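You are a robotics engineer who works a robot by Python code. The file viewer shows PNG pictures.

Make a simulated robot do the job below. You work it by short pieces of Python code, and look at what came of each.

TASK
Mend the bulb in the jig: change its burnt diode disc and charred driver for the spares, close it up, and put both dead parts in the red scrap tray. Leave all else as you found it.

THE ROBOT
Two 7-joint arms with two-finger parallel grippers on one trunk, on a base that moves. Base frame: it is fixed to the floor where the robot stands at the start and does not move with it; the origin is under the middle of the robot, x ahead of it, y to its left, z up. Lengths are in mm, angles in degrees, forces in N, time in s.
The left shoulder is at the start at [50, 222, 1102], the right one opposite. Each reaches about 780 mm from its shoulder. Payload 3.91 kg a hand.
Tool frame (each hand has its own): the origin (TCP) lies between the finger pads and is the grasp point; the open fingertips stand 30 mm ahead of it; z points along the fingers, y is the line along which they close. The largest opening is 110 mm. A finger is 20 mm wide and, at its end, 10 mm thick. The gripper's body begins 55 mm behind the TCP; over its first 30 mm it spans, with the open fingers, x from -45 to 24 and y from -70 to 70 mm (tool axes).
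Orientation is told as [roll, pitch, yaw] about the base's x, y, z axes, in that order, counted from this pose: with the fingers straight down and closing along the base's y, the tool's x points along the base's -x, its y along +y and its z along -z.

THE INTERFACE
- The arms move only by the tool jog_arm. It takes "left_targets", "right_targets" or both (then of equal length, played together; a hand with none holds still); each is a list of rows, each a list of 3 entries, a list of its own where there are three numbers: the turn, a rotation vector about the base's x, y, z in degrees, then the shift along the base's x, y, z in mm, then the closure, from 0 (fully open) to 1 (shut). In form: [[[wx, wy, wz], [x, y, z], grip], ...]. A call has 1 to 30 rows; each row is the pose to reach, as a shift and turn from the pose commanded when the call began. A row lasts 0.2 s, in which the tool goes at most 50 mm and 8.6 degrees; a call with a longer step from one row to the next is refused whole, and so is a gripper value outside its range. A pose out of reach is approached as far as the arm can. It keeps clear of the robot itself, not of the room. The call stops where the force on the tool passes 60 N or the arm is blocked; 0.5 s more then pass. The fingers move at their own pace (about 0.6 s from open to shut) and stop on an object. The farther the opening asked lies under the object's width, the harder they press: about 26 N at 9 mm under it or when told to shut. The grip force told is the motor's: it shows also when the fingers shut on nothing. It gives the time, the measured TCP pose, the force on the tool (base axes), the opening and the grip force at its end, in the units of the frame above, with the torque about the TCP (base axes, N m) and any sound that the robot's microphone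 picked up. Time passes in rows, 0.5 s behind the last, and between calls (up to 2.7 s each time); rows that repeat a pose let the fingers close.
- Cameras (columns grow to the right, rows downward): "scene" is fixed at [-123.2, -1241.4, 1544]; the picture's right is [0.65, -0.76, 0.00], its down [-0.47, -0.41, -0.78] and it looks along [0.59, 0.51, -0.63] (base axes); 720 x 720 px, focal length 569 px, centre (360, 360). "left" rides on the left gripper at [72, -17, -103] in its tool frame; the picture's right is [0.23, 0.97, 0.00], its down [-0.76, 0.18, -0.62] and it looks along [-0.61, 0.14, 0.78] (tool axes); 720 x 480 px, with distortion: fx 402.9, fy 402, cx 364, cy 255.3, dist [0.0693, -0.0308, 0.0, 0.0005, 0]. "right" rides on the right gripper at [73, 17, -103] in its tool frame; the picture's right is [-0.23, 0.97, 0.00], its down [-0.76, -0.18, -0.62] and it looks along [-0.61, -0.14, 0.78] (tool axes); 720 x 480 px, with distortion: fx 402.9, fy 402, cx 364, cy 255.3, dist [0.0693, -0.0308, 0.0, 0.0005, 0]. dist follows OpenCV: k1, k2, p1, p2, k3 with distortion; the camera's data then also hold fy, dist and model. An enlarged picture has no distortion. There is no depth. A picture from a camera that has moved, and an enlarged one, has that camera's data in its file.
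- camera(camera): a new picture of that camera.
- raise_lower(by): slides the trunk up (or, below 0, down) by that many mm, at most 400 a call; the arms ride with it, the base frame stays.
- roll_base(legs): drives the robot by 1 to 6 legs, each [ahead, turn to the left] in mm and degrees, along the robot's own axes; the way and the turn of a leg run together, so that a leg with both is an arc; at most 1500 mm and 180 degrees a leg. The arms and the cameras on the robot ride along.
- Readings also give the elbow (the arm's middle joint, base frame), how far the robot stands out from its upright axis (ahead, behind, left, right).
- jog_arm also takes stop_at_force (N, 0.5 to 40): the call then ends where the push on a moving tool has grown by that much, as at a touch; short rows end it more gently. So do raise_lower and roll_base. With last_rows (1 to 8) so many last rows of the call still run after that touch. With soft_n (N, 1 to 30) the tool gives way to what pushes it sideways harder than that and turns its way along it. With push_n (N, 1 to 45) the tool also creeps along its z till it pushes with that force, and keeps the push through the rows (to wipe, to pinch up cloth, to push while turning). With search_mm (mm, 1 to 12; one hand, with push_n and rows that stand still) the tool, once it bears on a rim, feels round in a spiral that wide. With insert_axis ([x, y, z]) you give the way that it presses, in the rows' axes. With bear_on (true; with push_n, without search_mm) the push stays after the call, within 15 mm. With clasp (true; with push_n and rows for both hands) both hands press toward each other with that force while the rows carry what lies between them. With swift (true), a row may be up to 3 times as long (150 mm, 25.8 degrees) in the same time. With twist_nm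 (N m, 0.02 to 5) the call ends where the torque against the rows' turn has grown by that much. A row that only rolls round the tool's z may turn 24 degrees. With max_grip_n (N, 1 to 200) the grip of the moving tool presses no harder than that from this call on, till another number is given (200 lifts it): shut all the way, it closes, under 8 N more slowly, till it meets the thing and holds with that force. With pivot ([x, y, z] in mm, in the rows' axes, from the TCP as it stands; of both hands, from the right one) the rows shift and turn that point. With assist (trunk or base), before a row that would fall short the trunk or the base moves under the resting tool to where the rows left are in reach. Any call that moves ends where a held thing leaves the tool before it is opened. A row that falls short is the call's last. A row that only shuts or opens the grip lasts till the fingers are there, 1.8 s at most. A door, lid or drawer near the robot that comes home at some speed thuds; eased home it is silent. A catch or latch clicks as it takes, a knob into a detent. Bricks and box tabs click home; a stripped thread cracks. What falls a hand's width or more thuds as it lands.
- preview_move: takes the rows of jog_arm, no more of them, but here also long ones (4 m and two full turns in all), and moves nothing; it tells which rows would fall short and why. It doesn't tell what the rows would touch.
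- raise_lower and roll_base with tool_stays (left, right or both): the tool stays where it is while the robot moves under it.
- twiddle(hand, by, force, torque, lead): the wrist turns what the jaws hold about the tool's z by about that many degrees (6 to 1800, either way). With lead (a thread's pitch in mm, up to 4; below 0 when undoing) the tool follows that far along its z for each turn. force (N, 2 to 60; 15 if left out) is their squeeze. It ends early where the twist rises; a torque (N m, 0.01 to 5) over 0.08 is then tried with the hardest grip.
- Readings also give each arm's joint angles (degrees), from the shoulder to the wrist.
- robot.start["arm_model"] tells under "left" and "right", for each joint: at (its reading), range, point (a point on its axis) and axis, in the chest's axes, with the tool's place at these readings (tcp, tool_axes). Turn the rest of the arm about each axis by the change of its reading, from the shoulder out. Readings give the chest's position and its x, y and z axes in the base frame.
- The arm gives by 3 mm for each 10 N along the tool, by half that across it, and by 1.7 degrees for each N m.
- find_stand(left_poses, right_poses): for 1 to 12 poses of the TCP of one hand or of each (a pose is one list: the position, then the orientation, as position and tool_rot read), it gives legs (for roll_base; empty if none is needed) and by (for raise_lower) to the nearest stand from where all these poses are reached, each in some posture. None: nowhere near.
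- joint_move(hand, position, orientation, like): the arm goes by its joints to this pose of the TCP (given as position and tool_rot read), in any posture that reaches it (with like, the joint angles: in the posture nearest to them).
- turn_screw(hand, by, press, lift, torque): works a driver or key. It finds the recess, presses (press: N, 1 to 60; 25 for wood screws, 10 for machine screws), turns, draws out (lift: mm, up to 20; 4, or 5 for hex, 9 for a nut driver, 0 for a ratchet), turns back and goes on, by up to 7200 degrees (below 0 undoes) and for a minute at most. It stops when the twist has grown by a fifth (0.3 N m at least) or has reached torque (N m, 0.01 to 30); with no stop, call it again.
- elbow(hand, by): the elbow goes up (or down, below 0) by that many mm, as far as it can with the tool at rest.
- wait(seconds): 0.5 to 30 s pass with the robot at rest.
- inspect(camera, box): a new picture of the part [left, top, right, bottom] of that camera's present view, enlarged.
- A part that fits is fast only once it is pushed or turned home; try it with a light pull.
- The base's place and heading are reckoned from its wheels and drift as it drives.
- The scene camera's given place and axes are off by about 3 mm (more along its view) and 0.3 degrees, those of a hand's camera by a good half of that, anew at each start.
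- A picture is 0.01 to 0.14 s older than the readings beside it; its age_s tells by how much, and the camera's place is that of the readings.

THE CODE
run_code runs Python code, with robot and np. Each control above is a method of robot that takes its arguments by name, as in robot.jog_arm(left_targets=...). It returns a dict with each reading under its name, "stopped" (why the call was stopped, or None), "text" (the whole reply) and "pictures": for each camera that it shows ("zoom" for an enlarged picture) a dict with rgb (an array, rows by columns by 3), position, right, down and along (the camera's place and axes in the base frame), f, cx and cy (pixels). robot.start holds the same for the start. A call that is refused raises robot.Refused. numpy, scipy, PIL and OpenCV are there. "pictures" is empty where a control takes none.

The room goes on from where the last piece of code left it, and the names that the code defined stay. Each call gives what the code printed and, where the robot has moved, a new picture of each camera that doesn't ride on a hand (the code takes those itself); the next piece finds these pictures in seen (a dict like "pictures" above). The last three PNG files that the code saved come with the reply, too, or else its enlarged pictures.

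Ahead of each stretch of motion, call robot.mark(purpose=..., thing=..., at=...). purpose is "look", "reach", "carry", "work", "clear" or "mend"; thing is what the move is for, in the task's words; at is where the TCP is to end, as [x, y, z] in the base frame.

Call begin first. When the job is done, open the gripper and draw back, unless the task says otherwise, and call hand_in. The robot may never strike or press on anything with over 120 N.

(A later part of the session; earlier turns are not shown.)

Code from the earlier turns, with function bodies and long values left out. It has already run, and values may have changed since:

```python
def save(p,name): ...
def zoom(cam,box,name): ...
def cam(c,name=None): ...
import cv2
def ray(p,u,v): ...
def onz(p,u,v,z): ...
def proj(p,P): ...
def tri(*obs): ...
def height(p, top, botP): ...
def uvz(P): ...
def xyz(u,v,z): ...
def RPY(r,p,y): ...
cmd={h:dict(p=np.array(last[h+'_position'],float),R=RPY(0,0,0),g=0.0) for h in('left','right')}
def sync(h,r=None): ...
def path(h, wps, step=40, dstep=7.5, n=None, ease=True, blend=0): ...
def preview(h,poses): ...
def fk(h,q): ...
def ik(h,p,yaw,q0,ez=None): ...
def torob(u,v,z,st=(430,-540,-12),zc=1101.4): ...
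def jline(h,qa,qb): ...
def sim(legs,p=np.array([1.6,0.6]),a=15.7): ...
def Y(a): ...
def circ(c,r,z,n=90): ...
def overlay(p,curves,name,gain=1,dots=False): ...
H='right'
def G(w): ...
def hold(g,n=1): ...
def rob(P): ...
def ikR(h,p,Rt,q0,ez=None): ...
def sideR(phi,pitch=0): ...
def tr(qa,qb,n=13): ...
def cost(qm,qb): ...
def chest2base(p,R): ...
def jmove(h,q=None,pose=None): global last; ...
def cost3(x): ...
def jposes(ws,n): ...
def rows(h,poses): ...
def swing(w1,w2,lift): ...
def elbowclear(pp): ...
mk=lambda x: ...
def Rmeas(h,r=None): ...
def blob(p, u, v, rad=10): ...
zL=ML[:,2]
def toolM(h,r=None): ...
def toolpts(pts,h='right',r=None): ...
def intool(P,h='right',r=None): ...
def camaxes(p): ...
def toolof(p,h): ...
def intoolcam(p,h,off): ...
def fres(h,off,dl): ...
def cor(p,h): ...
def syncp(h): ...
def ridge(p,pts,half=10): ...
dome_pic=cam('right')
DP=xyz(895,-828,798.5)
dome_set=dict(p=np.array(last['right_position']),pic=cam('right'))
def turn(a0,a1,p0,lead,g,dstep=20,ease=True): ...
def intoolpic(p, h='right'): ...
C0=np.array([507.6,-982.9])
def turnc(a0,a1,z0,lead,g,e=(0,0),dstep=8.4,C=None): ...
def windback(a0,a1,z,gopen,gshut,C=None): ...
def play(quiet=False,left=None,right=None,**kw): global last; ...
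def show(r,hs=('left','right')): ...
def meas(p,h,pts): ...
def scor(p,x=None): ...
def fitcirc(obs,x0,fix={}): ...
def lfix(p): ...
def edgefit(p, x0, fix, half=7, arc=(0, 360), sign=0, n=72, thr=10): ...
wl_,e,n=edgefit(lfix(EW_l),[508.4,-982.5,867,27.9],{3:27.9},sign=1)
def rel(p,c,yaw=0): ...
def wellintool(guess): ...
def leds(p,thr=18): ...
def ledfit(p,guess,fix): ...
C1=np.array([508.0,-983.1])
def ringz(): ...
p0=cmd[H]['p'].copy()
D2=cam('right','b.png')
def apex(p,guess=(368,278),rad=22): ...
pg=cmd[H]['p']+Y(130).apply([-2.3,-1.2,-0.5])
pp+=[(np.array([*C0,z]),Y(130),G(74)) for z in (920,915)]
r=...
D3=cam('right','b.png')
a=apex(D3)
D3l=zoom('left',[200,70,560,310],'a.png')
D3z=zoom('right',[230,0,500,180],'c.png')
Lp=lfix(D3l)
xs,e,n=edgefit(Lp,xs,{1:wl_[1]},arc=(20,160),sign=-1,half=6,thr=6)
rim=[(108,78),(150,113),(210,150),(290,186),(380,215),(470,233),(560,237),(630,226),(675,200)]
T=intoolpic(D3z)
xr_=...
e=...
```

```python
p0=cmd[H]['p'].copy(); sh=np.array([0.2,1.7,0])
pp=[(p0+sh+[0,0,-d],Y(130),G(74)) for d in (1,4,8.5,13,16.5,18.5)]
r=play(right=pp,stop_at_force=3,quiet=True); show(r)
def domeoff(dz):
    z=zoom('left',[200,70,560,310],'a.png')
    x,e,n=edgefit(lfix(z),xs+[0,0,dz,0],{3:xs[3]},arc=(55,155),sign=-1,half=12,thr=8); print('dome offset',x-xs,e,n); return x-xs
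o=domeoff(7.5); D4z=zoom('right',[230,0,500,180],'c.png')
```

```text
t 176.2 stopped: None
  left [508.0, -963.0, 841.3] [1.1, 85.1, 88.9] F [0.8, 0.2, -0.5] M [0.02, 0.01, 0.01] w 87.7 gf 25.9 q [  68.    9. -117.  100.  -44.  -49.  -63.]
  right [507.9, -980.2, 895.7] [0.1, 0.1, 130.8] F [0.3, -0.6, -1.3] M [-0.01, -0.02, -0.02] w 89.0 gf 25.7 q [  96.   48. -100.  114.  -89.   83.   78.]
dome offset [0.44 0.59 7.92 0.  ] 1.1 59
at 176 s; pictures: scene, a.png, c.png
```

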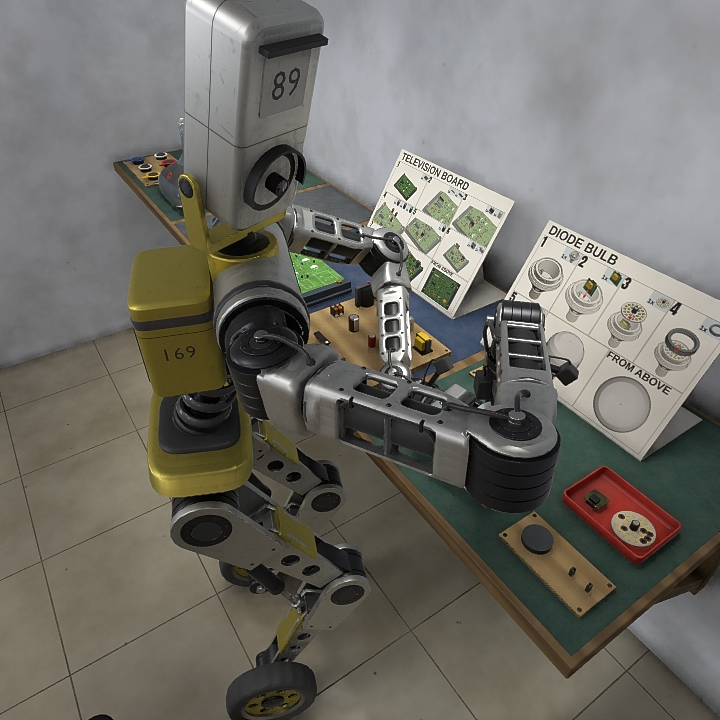

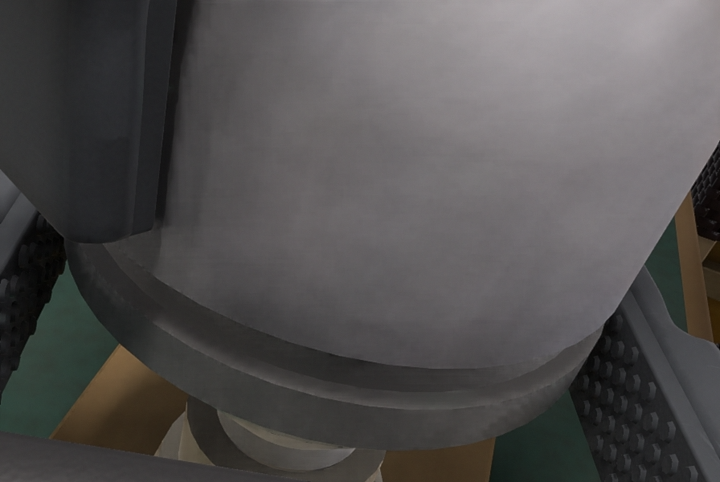

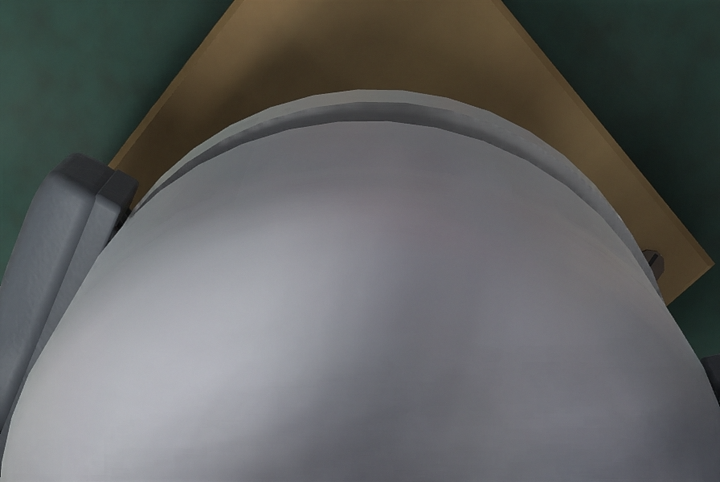

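```python
D4=cam('right'); a=apex(D4); print(np.round(a,1),onz(intoolpic(D4),*a,20.5))
for nm,z,dz in(('before',D3z,26),('now',D4z,7.9)):
    T=intoolpic(z)
    xr_,e,n=edgefit(T,[-1.3,0.1,-37,xs[3]],{2:-37,3:xs[3]},arc=(130,205),sign=-1,half=7,thr=5); print(nm,'rim',xr_,e,n)
    xf,e,n=edgefit(T,[0.2,1.2,-37-dz-7.3,xs[3]],{2:-37-dz-7.3,3:xs[3]},arc=(128,208),sign=-1,half=14,thr=14); print(nm,'flange bottom',xf,e,n,Y(131).apply(xr_[:3]-xf[:3]))
overlay(T,[circ(xr_,xs[3],xr_[2],300),circ(xf,xs[3],xf[2],300)],'c.png',dots=True)
z=zoom('left',[200,70,560,310],'a.png'); overlay(lfix(z),[circ(xs,xs[3],xs[2],300),circ(xs,xs[3],xs[2]+7.7,300)],'a.png',1.7,dots=True)
```

```text
[367.8 273.8] [-2.06  0.16 20.5 ]
before rim [ -1.52   0.02 -37.    44.63] 3.5 56
before flange bottom [ -0.11  -1.05 -70.3   44.63] 1.0 72 [ 0.12 -1.77 33.3 ]
now rim [ -1.43   0.03 -37.    44.63] 0.8 72
now flange bottom [  0.6    3.28 -52.2   44.63] 3.2 18 [ 3.78  0.59 15.2 ]
at 176 s; pictures: c.png, a.png
```

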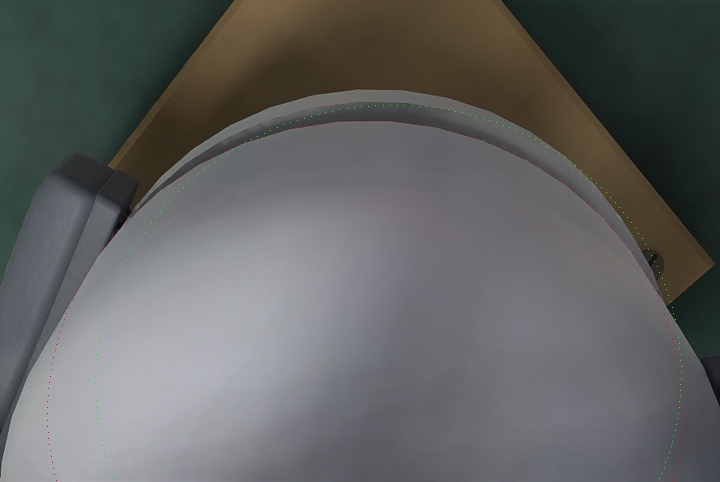

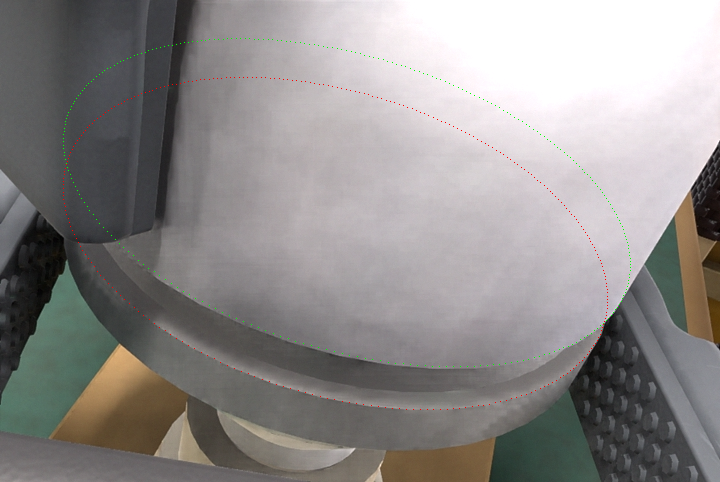

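```python
T=intoolpic(D4z)
xf,e=fitcirc([(T,[(140,195),(200,142),(280,104),(375,89),(470,102),(560,150),(620,212)])],[0.1,0.5,-52.2,xs[3]],{2:-52.2,3:xs[3]}); oR=Y(131).apply(xr_[:3]-xf[:3]); print(xf,e,oR)
sh=-0.8*(oR[:2]+o[:2])/2; print(sh); assert np.linalg.norm(sh)<1.5
p0=cmd[H]['p'].copy()
robot.mark(purpose='work',thing='dome of the bulb',at=(p0+[0,0,-8]).round().tolist())
pp=[(p0+[*sh,-d],Y(130),G(74)) for d in (1.2,2.8,4.4,6,7.6,9.2,10.8,12.4,14,15.6,17)]
r=play(right=pp,stop_at_force=22,quiet=True); show(r); print(cmd[H]['p'])
z=zoom('left',[200,70,560,310],'a.png'); overlay(z,[],'a.png',1.5); zoom('right',[230,0,500,180],'c.png'); print(apex(cam('right')))
```

```text
[ -1.87   1.4  -52.2   44.63] 1.5 [ 0.74  1.22 15.2 ]
[-0.47 -0.72]
t 178.7 stopped: None
  left [508.0, -962.8, 841.0] [0.0, 85.3, 87.7] F [1.2, -0.8, -2.9] M [-0.04, -0.04, 0.03] w 87.7 gf 25.7 q [  68.    9. -117.  100.  -44.  -49.  -63.]
  right [506.5, -981.4, 887.1] [0.3, 0.3, 130.7] F [-3.4, -0.6, 20.1] M [0.01, 0.3, 0.04] w 89.0 gf 26.1 q [  96.   48. -102.  114.  -90.   82.   78.]
  > heard: snap
[ 507.33 -981.92  879.5 ]
(np.float64(367.809287729744), np.float64(273.50451817524873))
at 179 s; pictures: scene, a.png, c.png
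```

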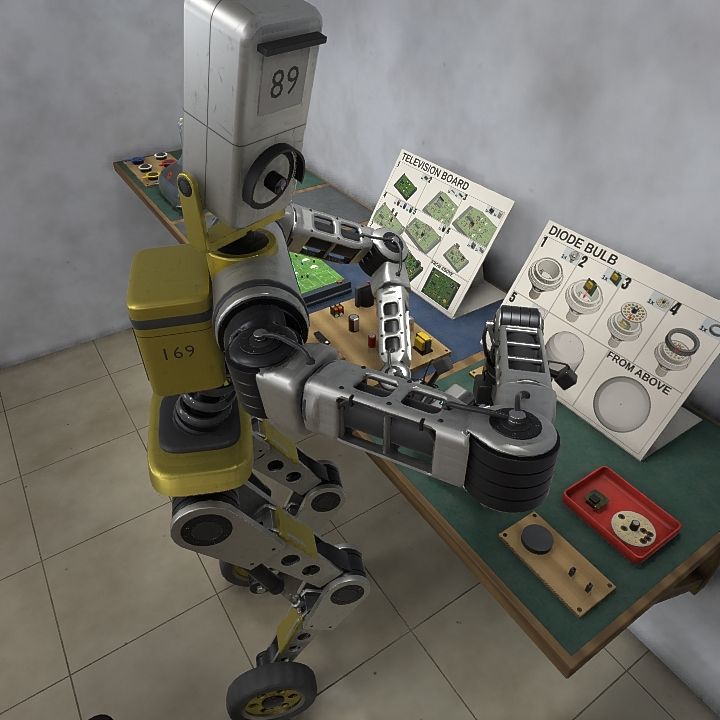

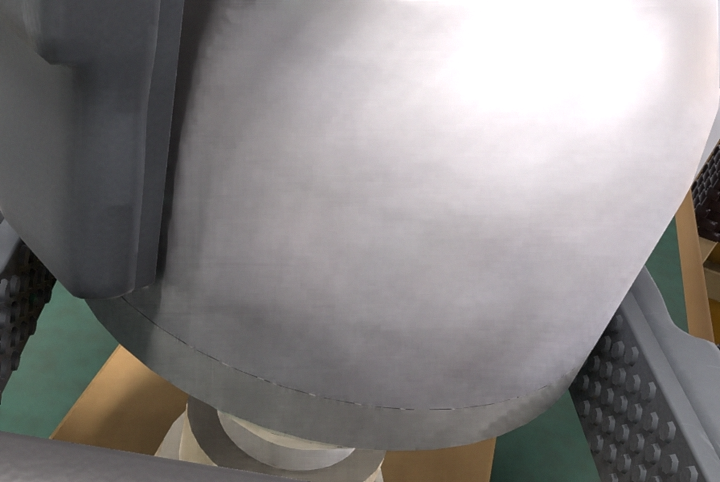

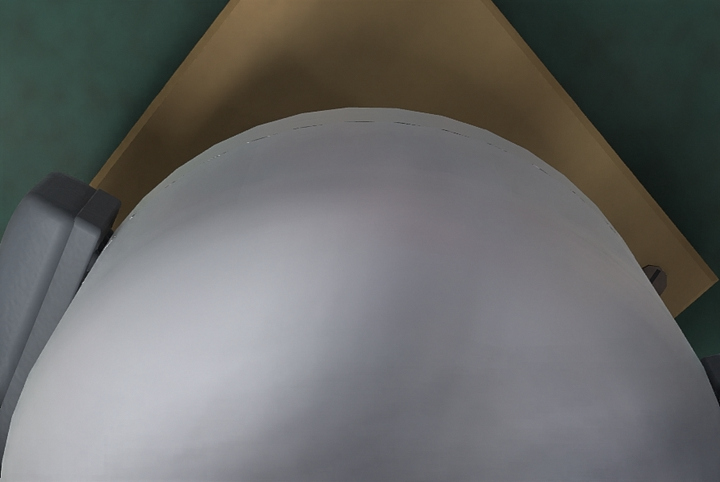

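```python
p0=cmd[H]['p'].copy()
r=play(right=[(np.array([p0[0],p0[1],z]),Y(130),G(74)) for z in (883.5,887,889,890.5)],quiet=True); show(r)
z=zoom('left',[200,70,560,310],'a.png'); overlay(z,[],'a.png',1.5); zoom('right',[230,0,500,180],'c.png');
```

```text
t 179.7 stopped: None
  left [508.0, -963.8, 841.9] [-0.1, 85.2, 87.4] F [0.4, 1.4, 1.3] M [0.03, -0.04, 0.01] w 87.7 gf 25.6 q [  68.    9. -117.  100.  -44.  -49.  -63.]
  right [508.5, -982.2, 888.9] [0.2, 0.2, 130.7] F [0.4, -0.3, -3.1] M [-0.05, -0.02, -0.01] w 89.0 gf 26.0 q [  96.   48. -102.  114.  -90.   82.   78.]
at 180 s; pictures: scene, a.png, c.png
```

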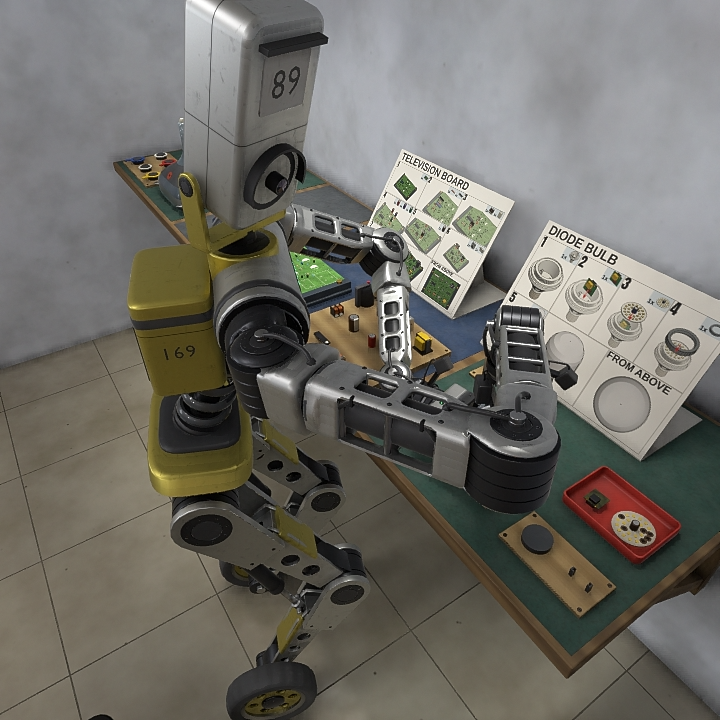

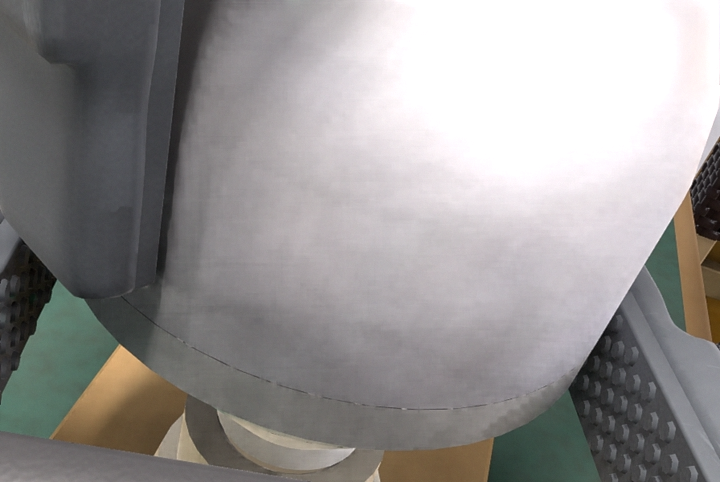

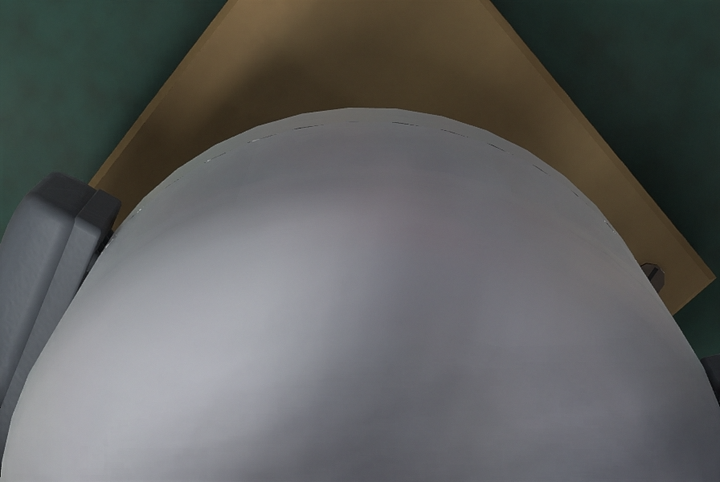

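```python
sync('left'); RLn=cmd['left']['R']; pl0=cmd['left']['p'].copy(); p0=cmd[H]['p'].copy(); p0[2]=888
pe=xyz(735,-935,990)
robot.mark(purpose='clear',thing='bulb in the jig',at=pe.round().tolist())
kl,kr=dict(cmd['left']),dict(cmd[H]); cmd['left']['g']=0; cmd[H].update(p=p0,g=0)
pr=[(p0,Y(130),G(74)),(p0,Y(130),0)]+path(H,[(p0+[0,0,80],None,0),(pe,None,0)],step=30,blend=0.6)
pl=[(pl0,RLn,G(74)),(pl0,RLn,0)]+path('left',[(pl0-55*zL,None,0),(pl0-100*zL+[35,0,55],None,0)],n=len(pr)-2,blend=0.4)
cmd['left'],cmd[H]=kl,kr
pv=robot.preview_move(left_targets=rows('left',pl),right_targets=rows(H,pr)); print(pv['text'])
if 'every row' in pv['text']:
    r=play(left=pl,right=pr); print(r['left_elbow'],r['right_elbow'])
zoom('scene',[275,260,455,440],'a.png'); cam('left','b.png'); zoom('scene',[430,380,690,640],'c.png');
```

```text
every row is in reach
t 183.0 stopped: None
  left [545.3, -864.1, 906.0] [-0.3, 85.2, 87.2] F [0.5, 0.3, 0.4] M [0.01, 0.02, -0.01] w 109.6 gf 0.0 q [  77.   30. -120.  126.  -43.  -51.  -67.]
  right [453.1, -1100.0, 990.6] [0.1, 0.1, 130.8] F [0.7, 0.2, 0.1] M [0.02, -0.01, -0.02] w 109.8 gf 0.1 q [107.  63. -96. 104. -81.  97.  53.]
[751.6, -499.2, 1035.8] [162.7, -1101.2, 1142.8]
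at 183 s; pictures: scene, a.png, b.png, c.png
```

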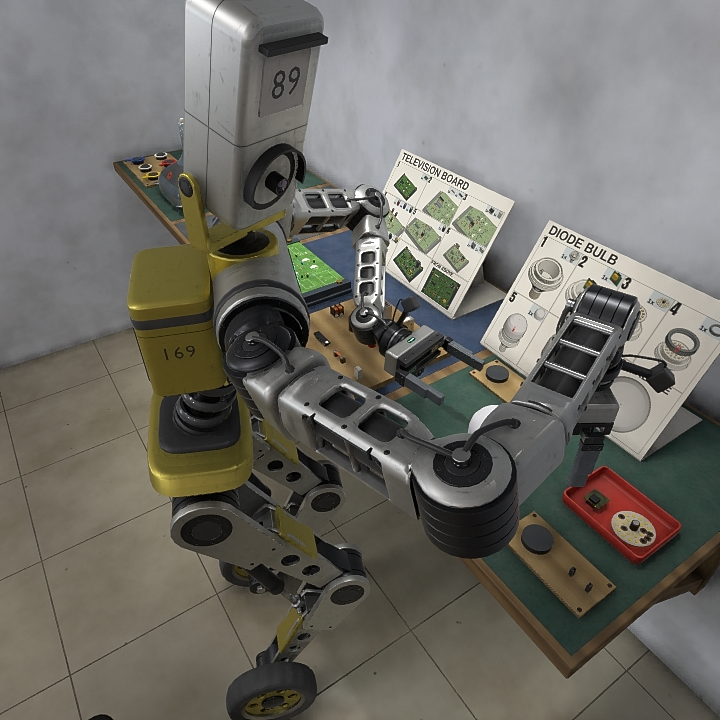

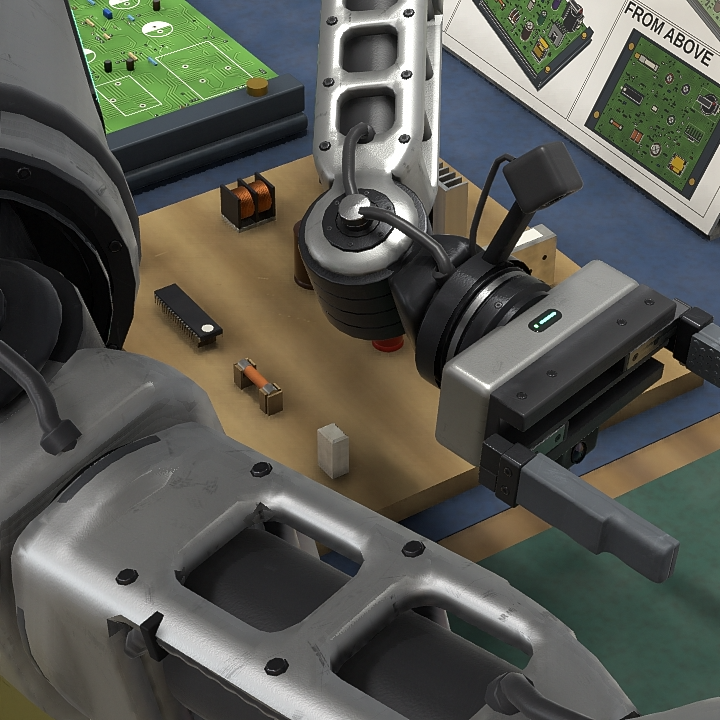

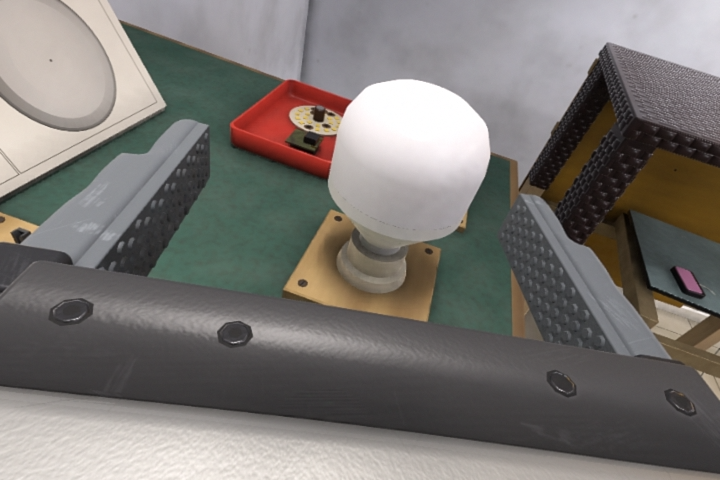

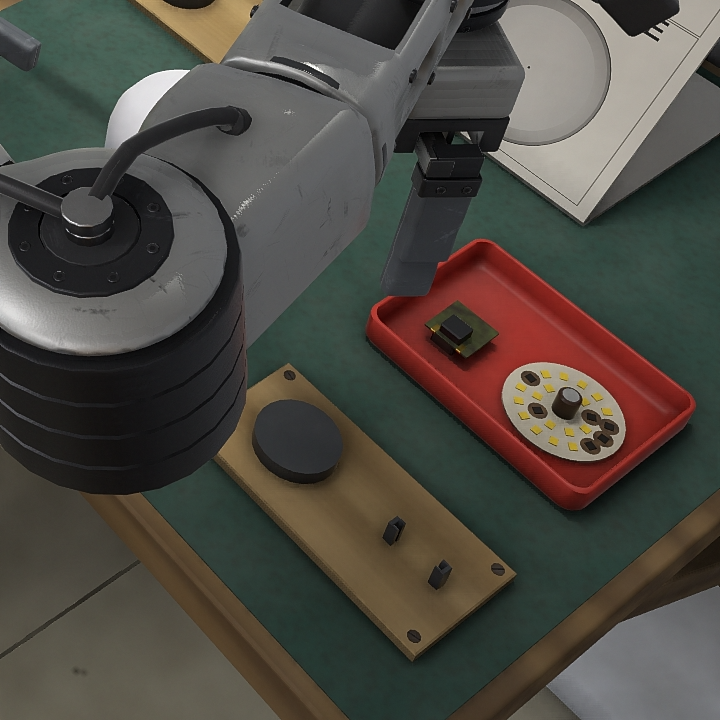

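```python
z=zoom('left',[280,150,520,310],'a.png'); c=cor(z,'left')
a=np.radians(np.linspace(25,125,25)); guess=proj(c,np.stack([507.8+44.4*np.cos(a),-982+44.4*np.sin(a),0*a+851.5],1))
pts=ridge(c,guess,14); print(len(pts),fitcirc([(c,pts)],[507.8,-982,851.5,44.4],{3:44.4,1:-982}))
```

```text
25 (array([ 506.6 , -982.  ,  849.02,   44.4 ]), 0.6)
at 183 s; pictures: a.png
```

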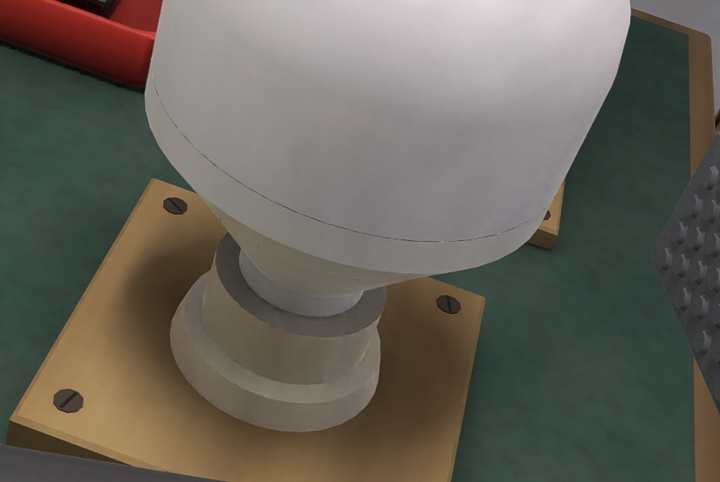

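Request:
hand_in()

```text
Handed in.
```

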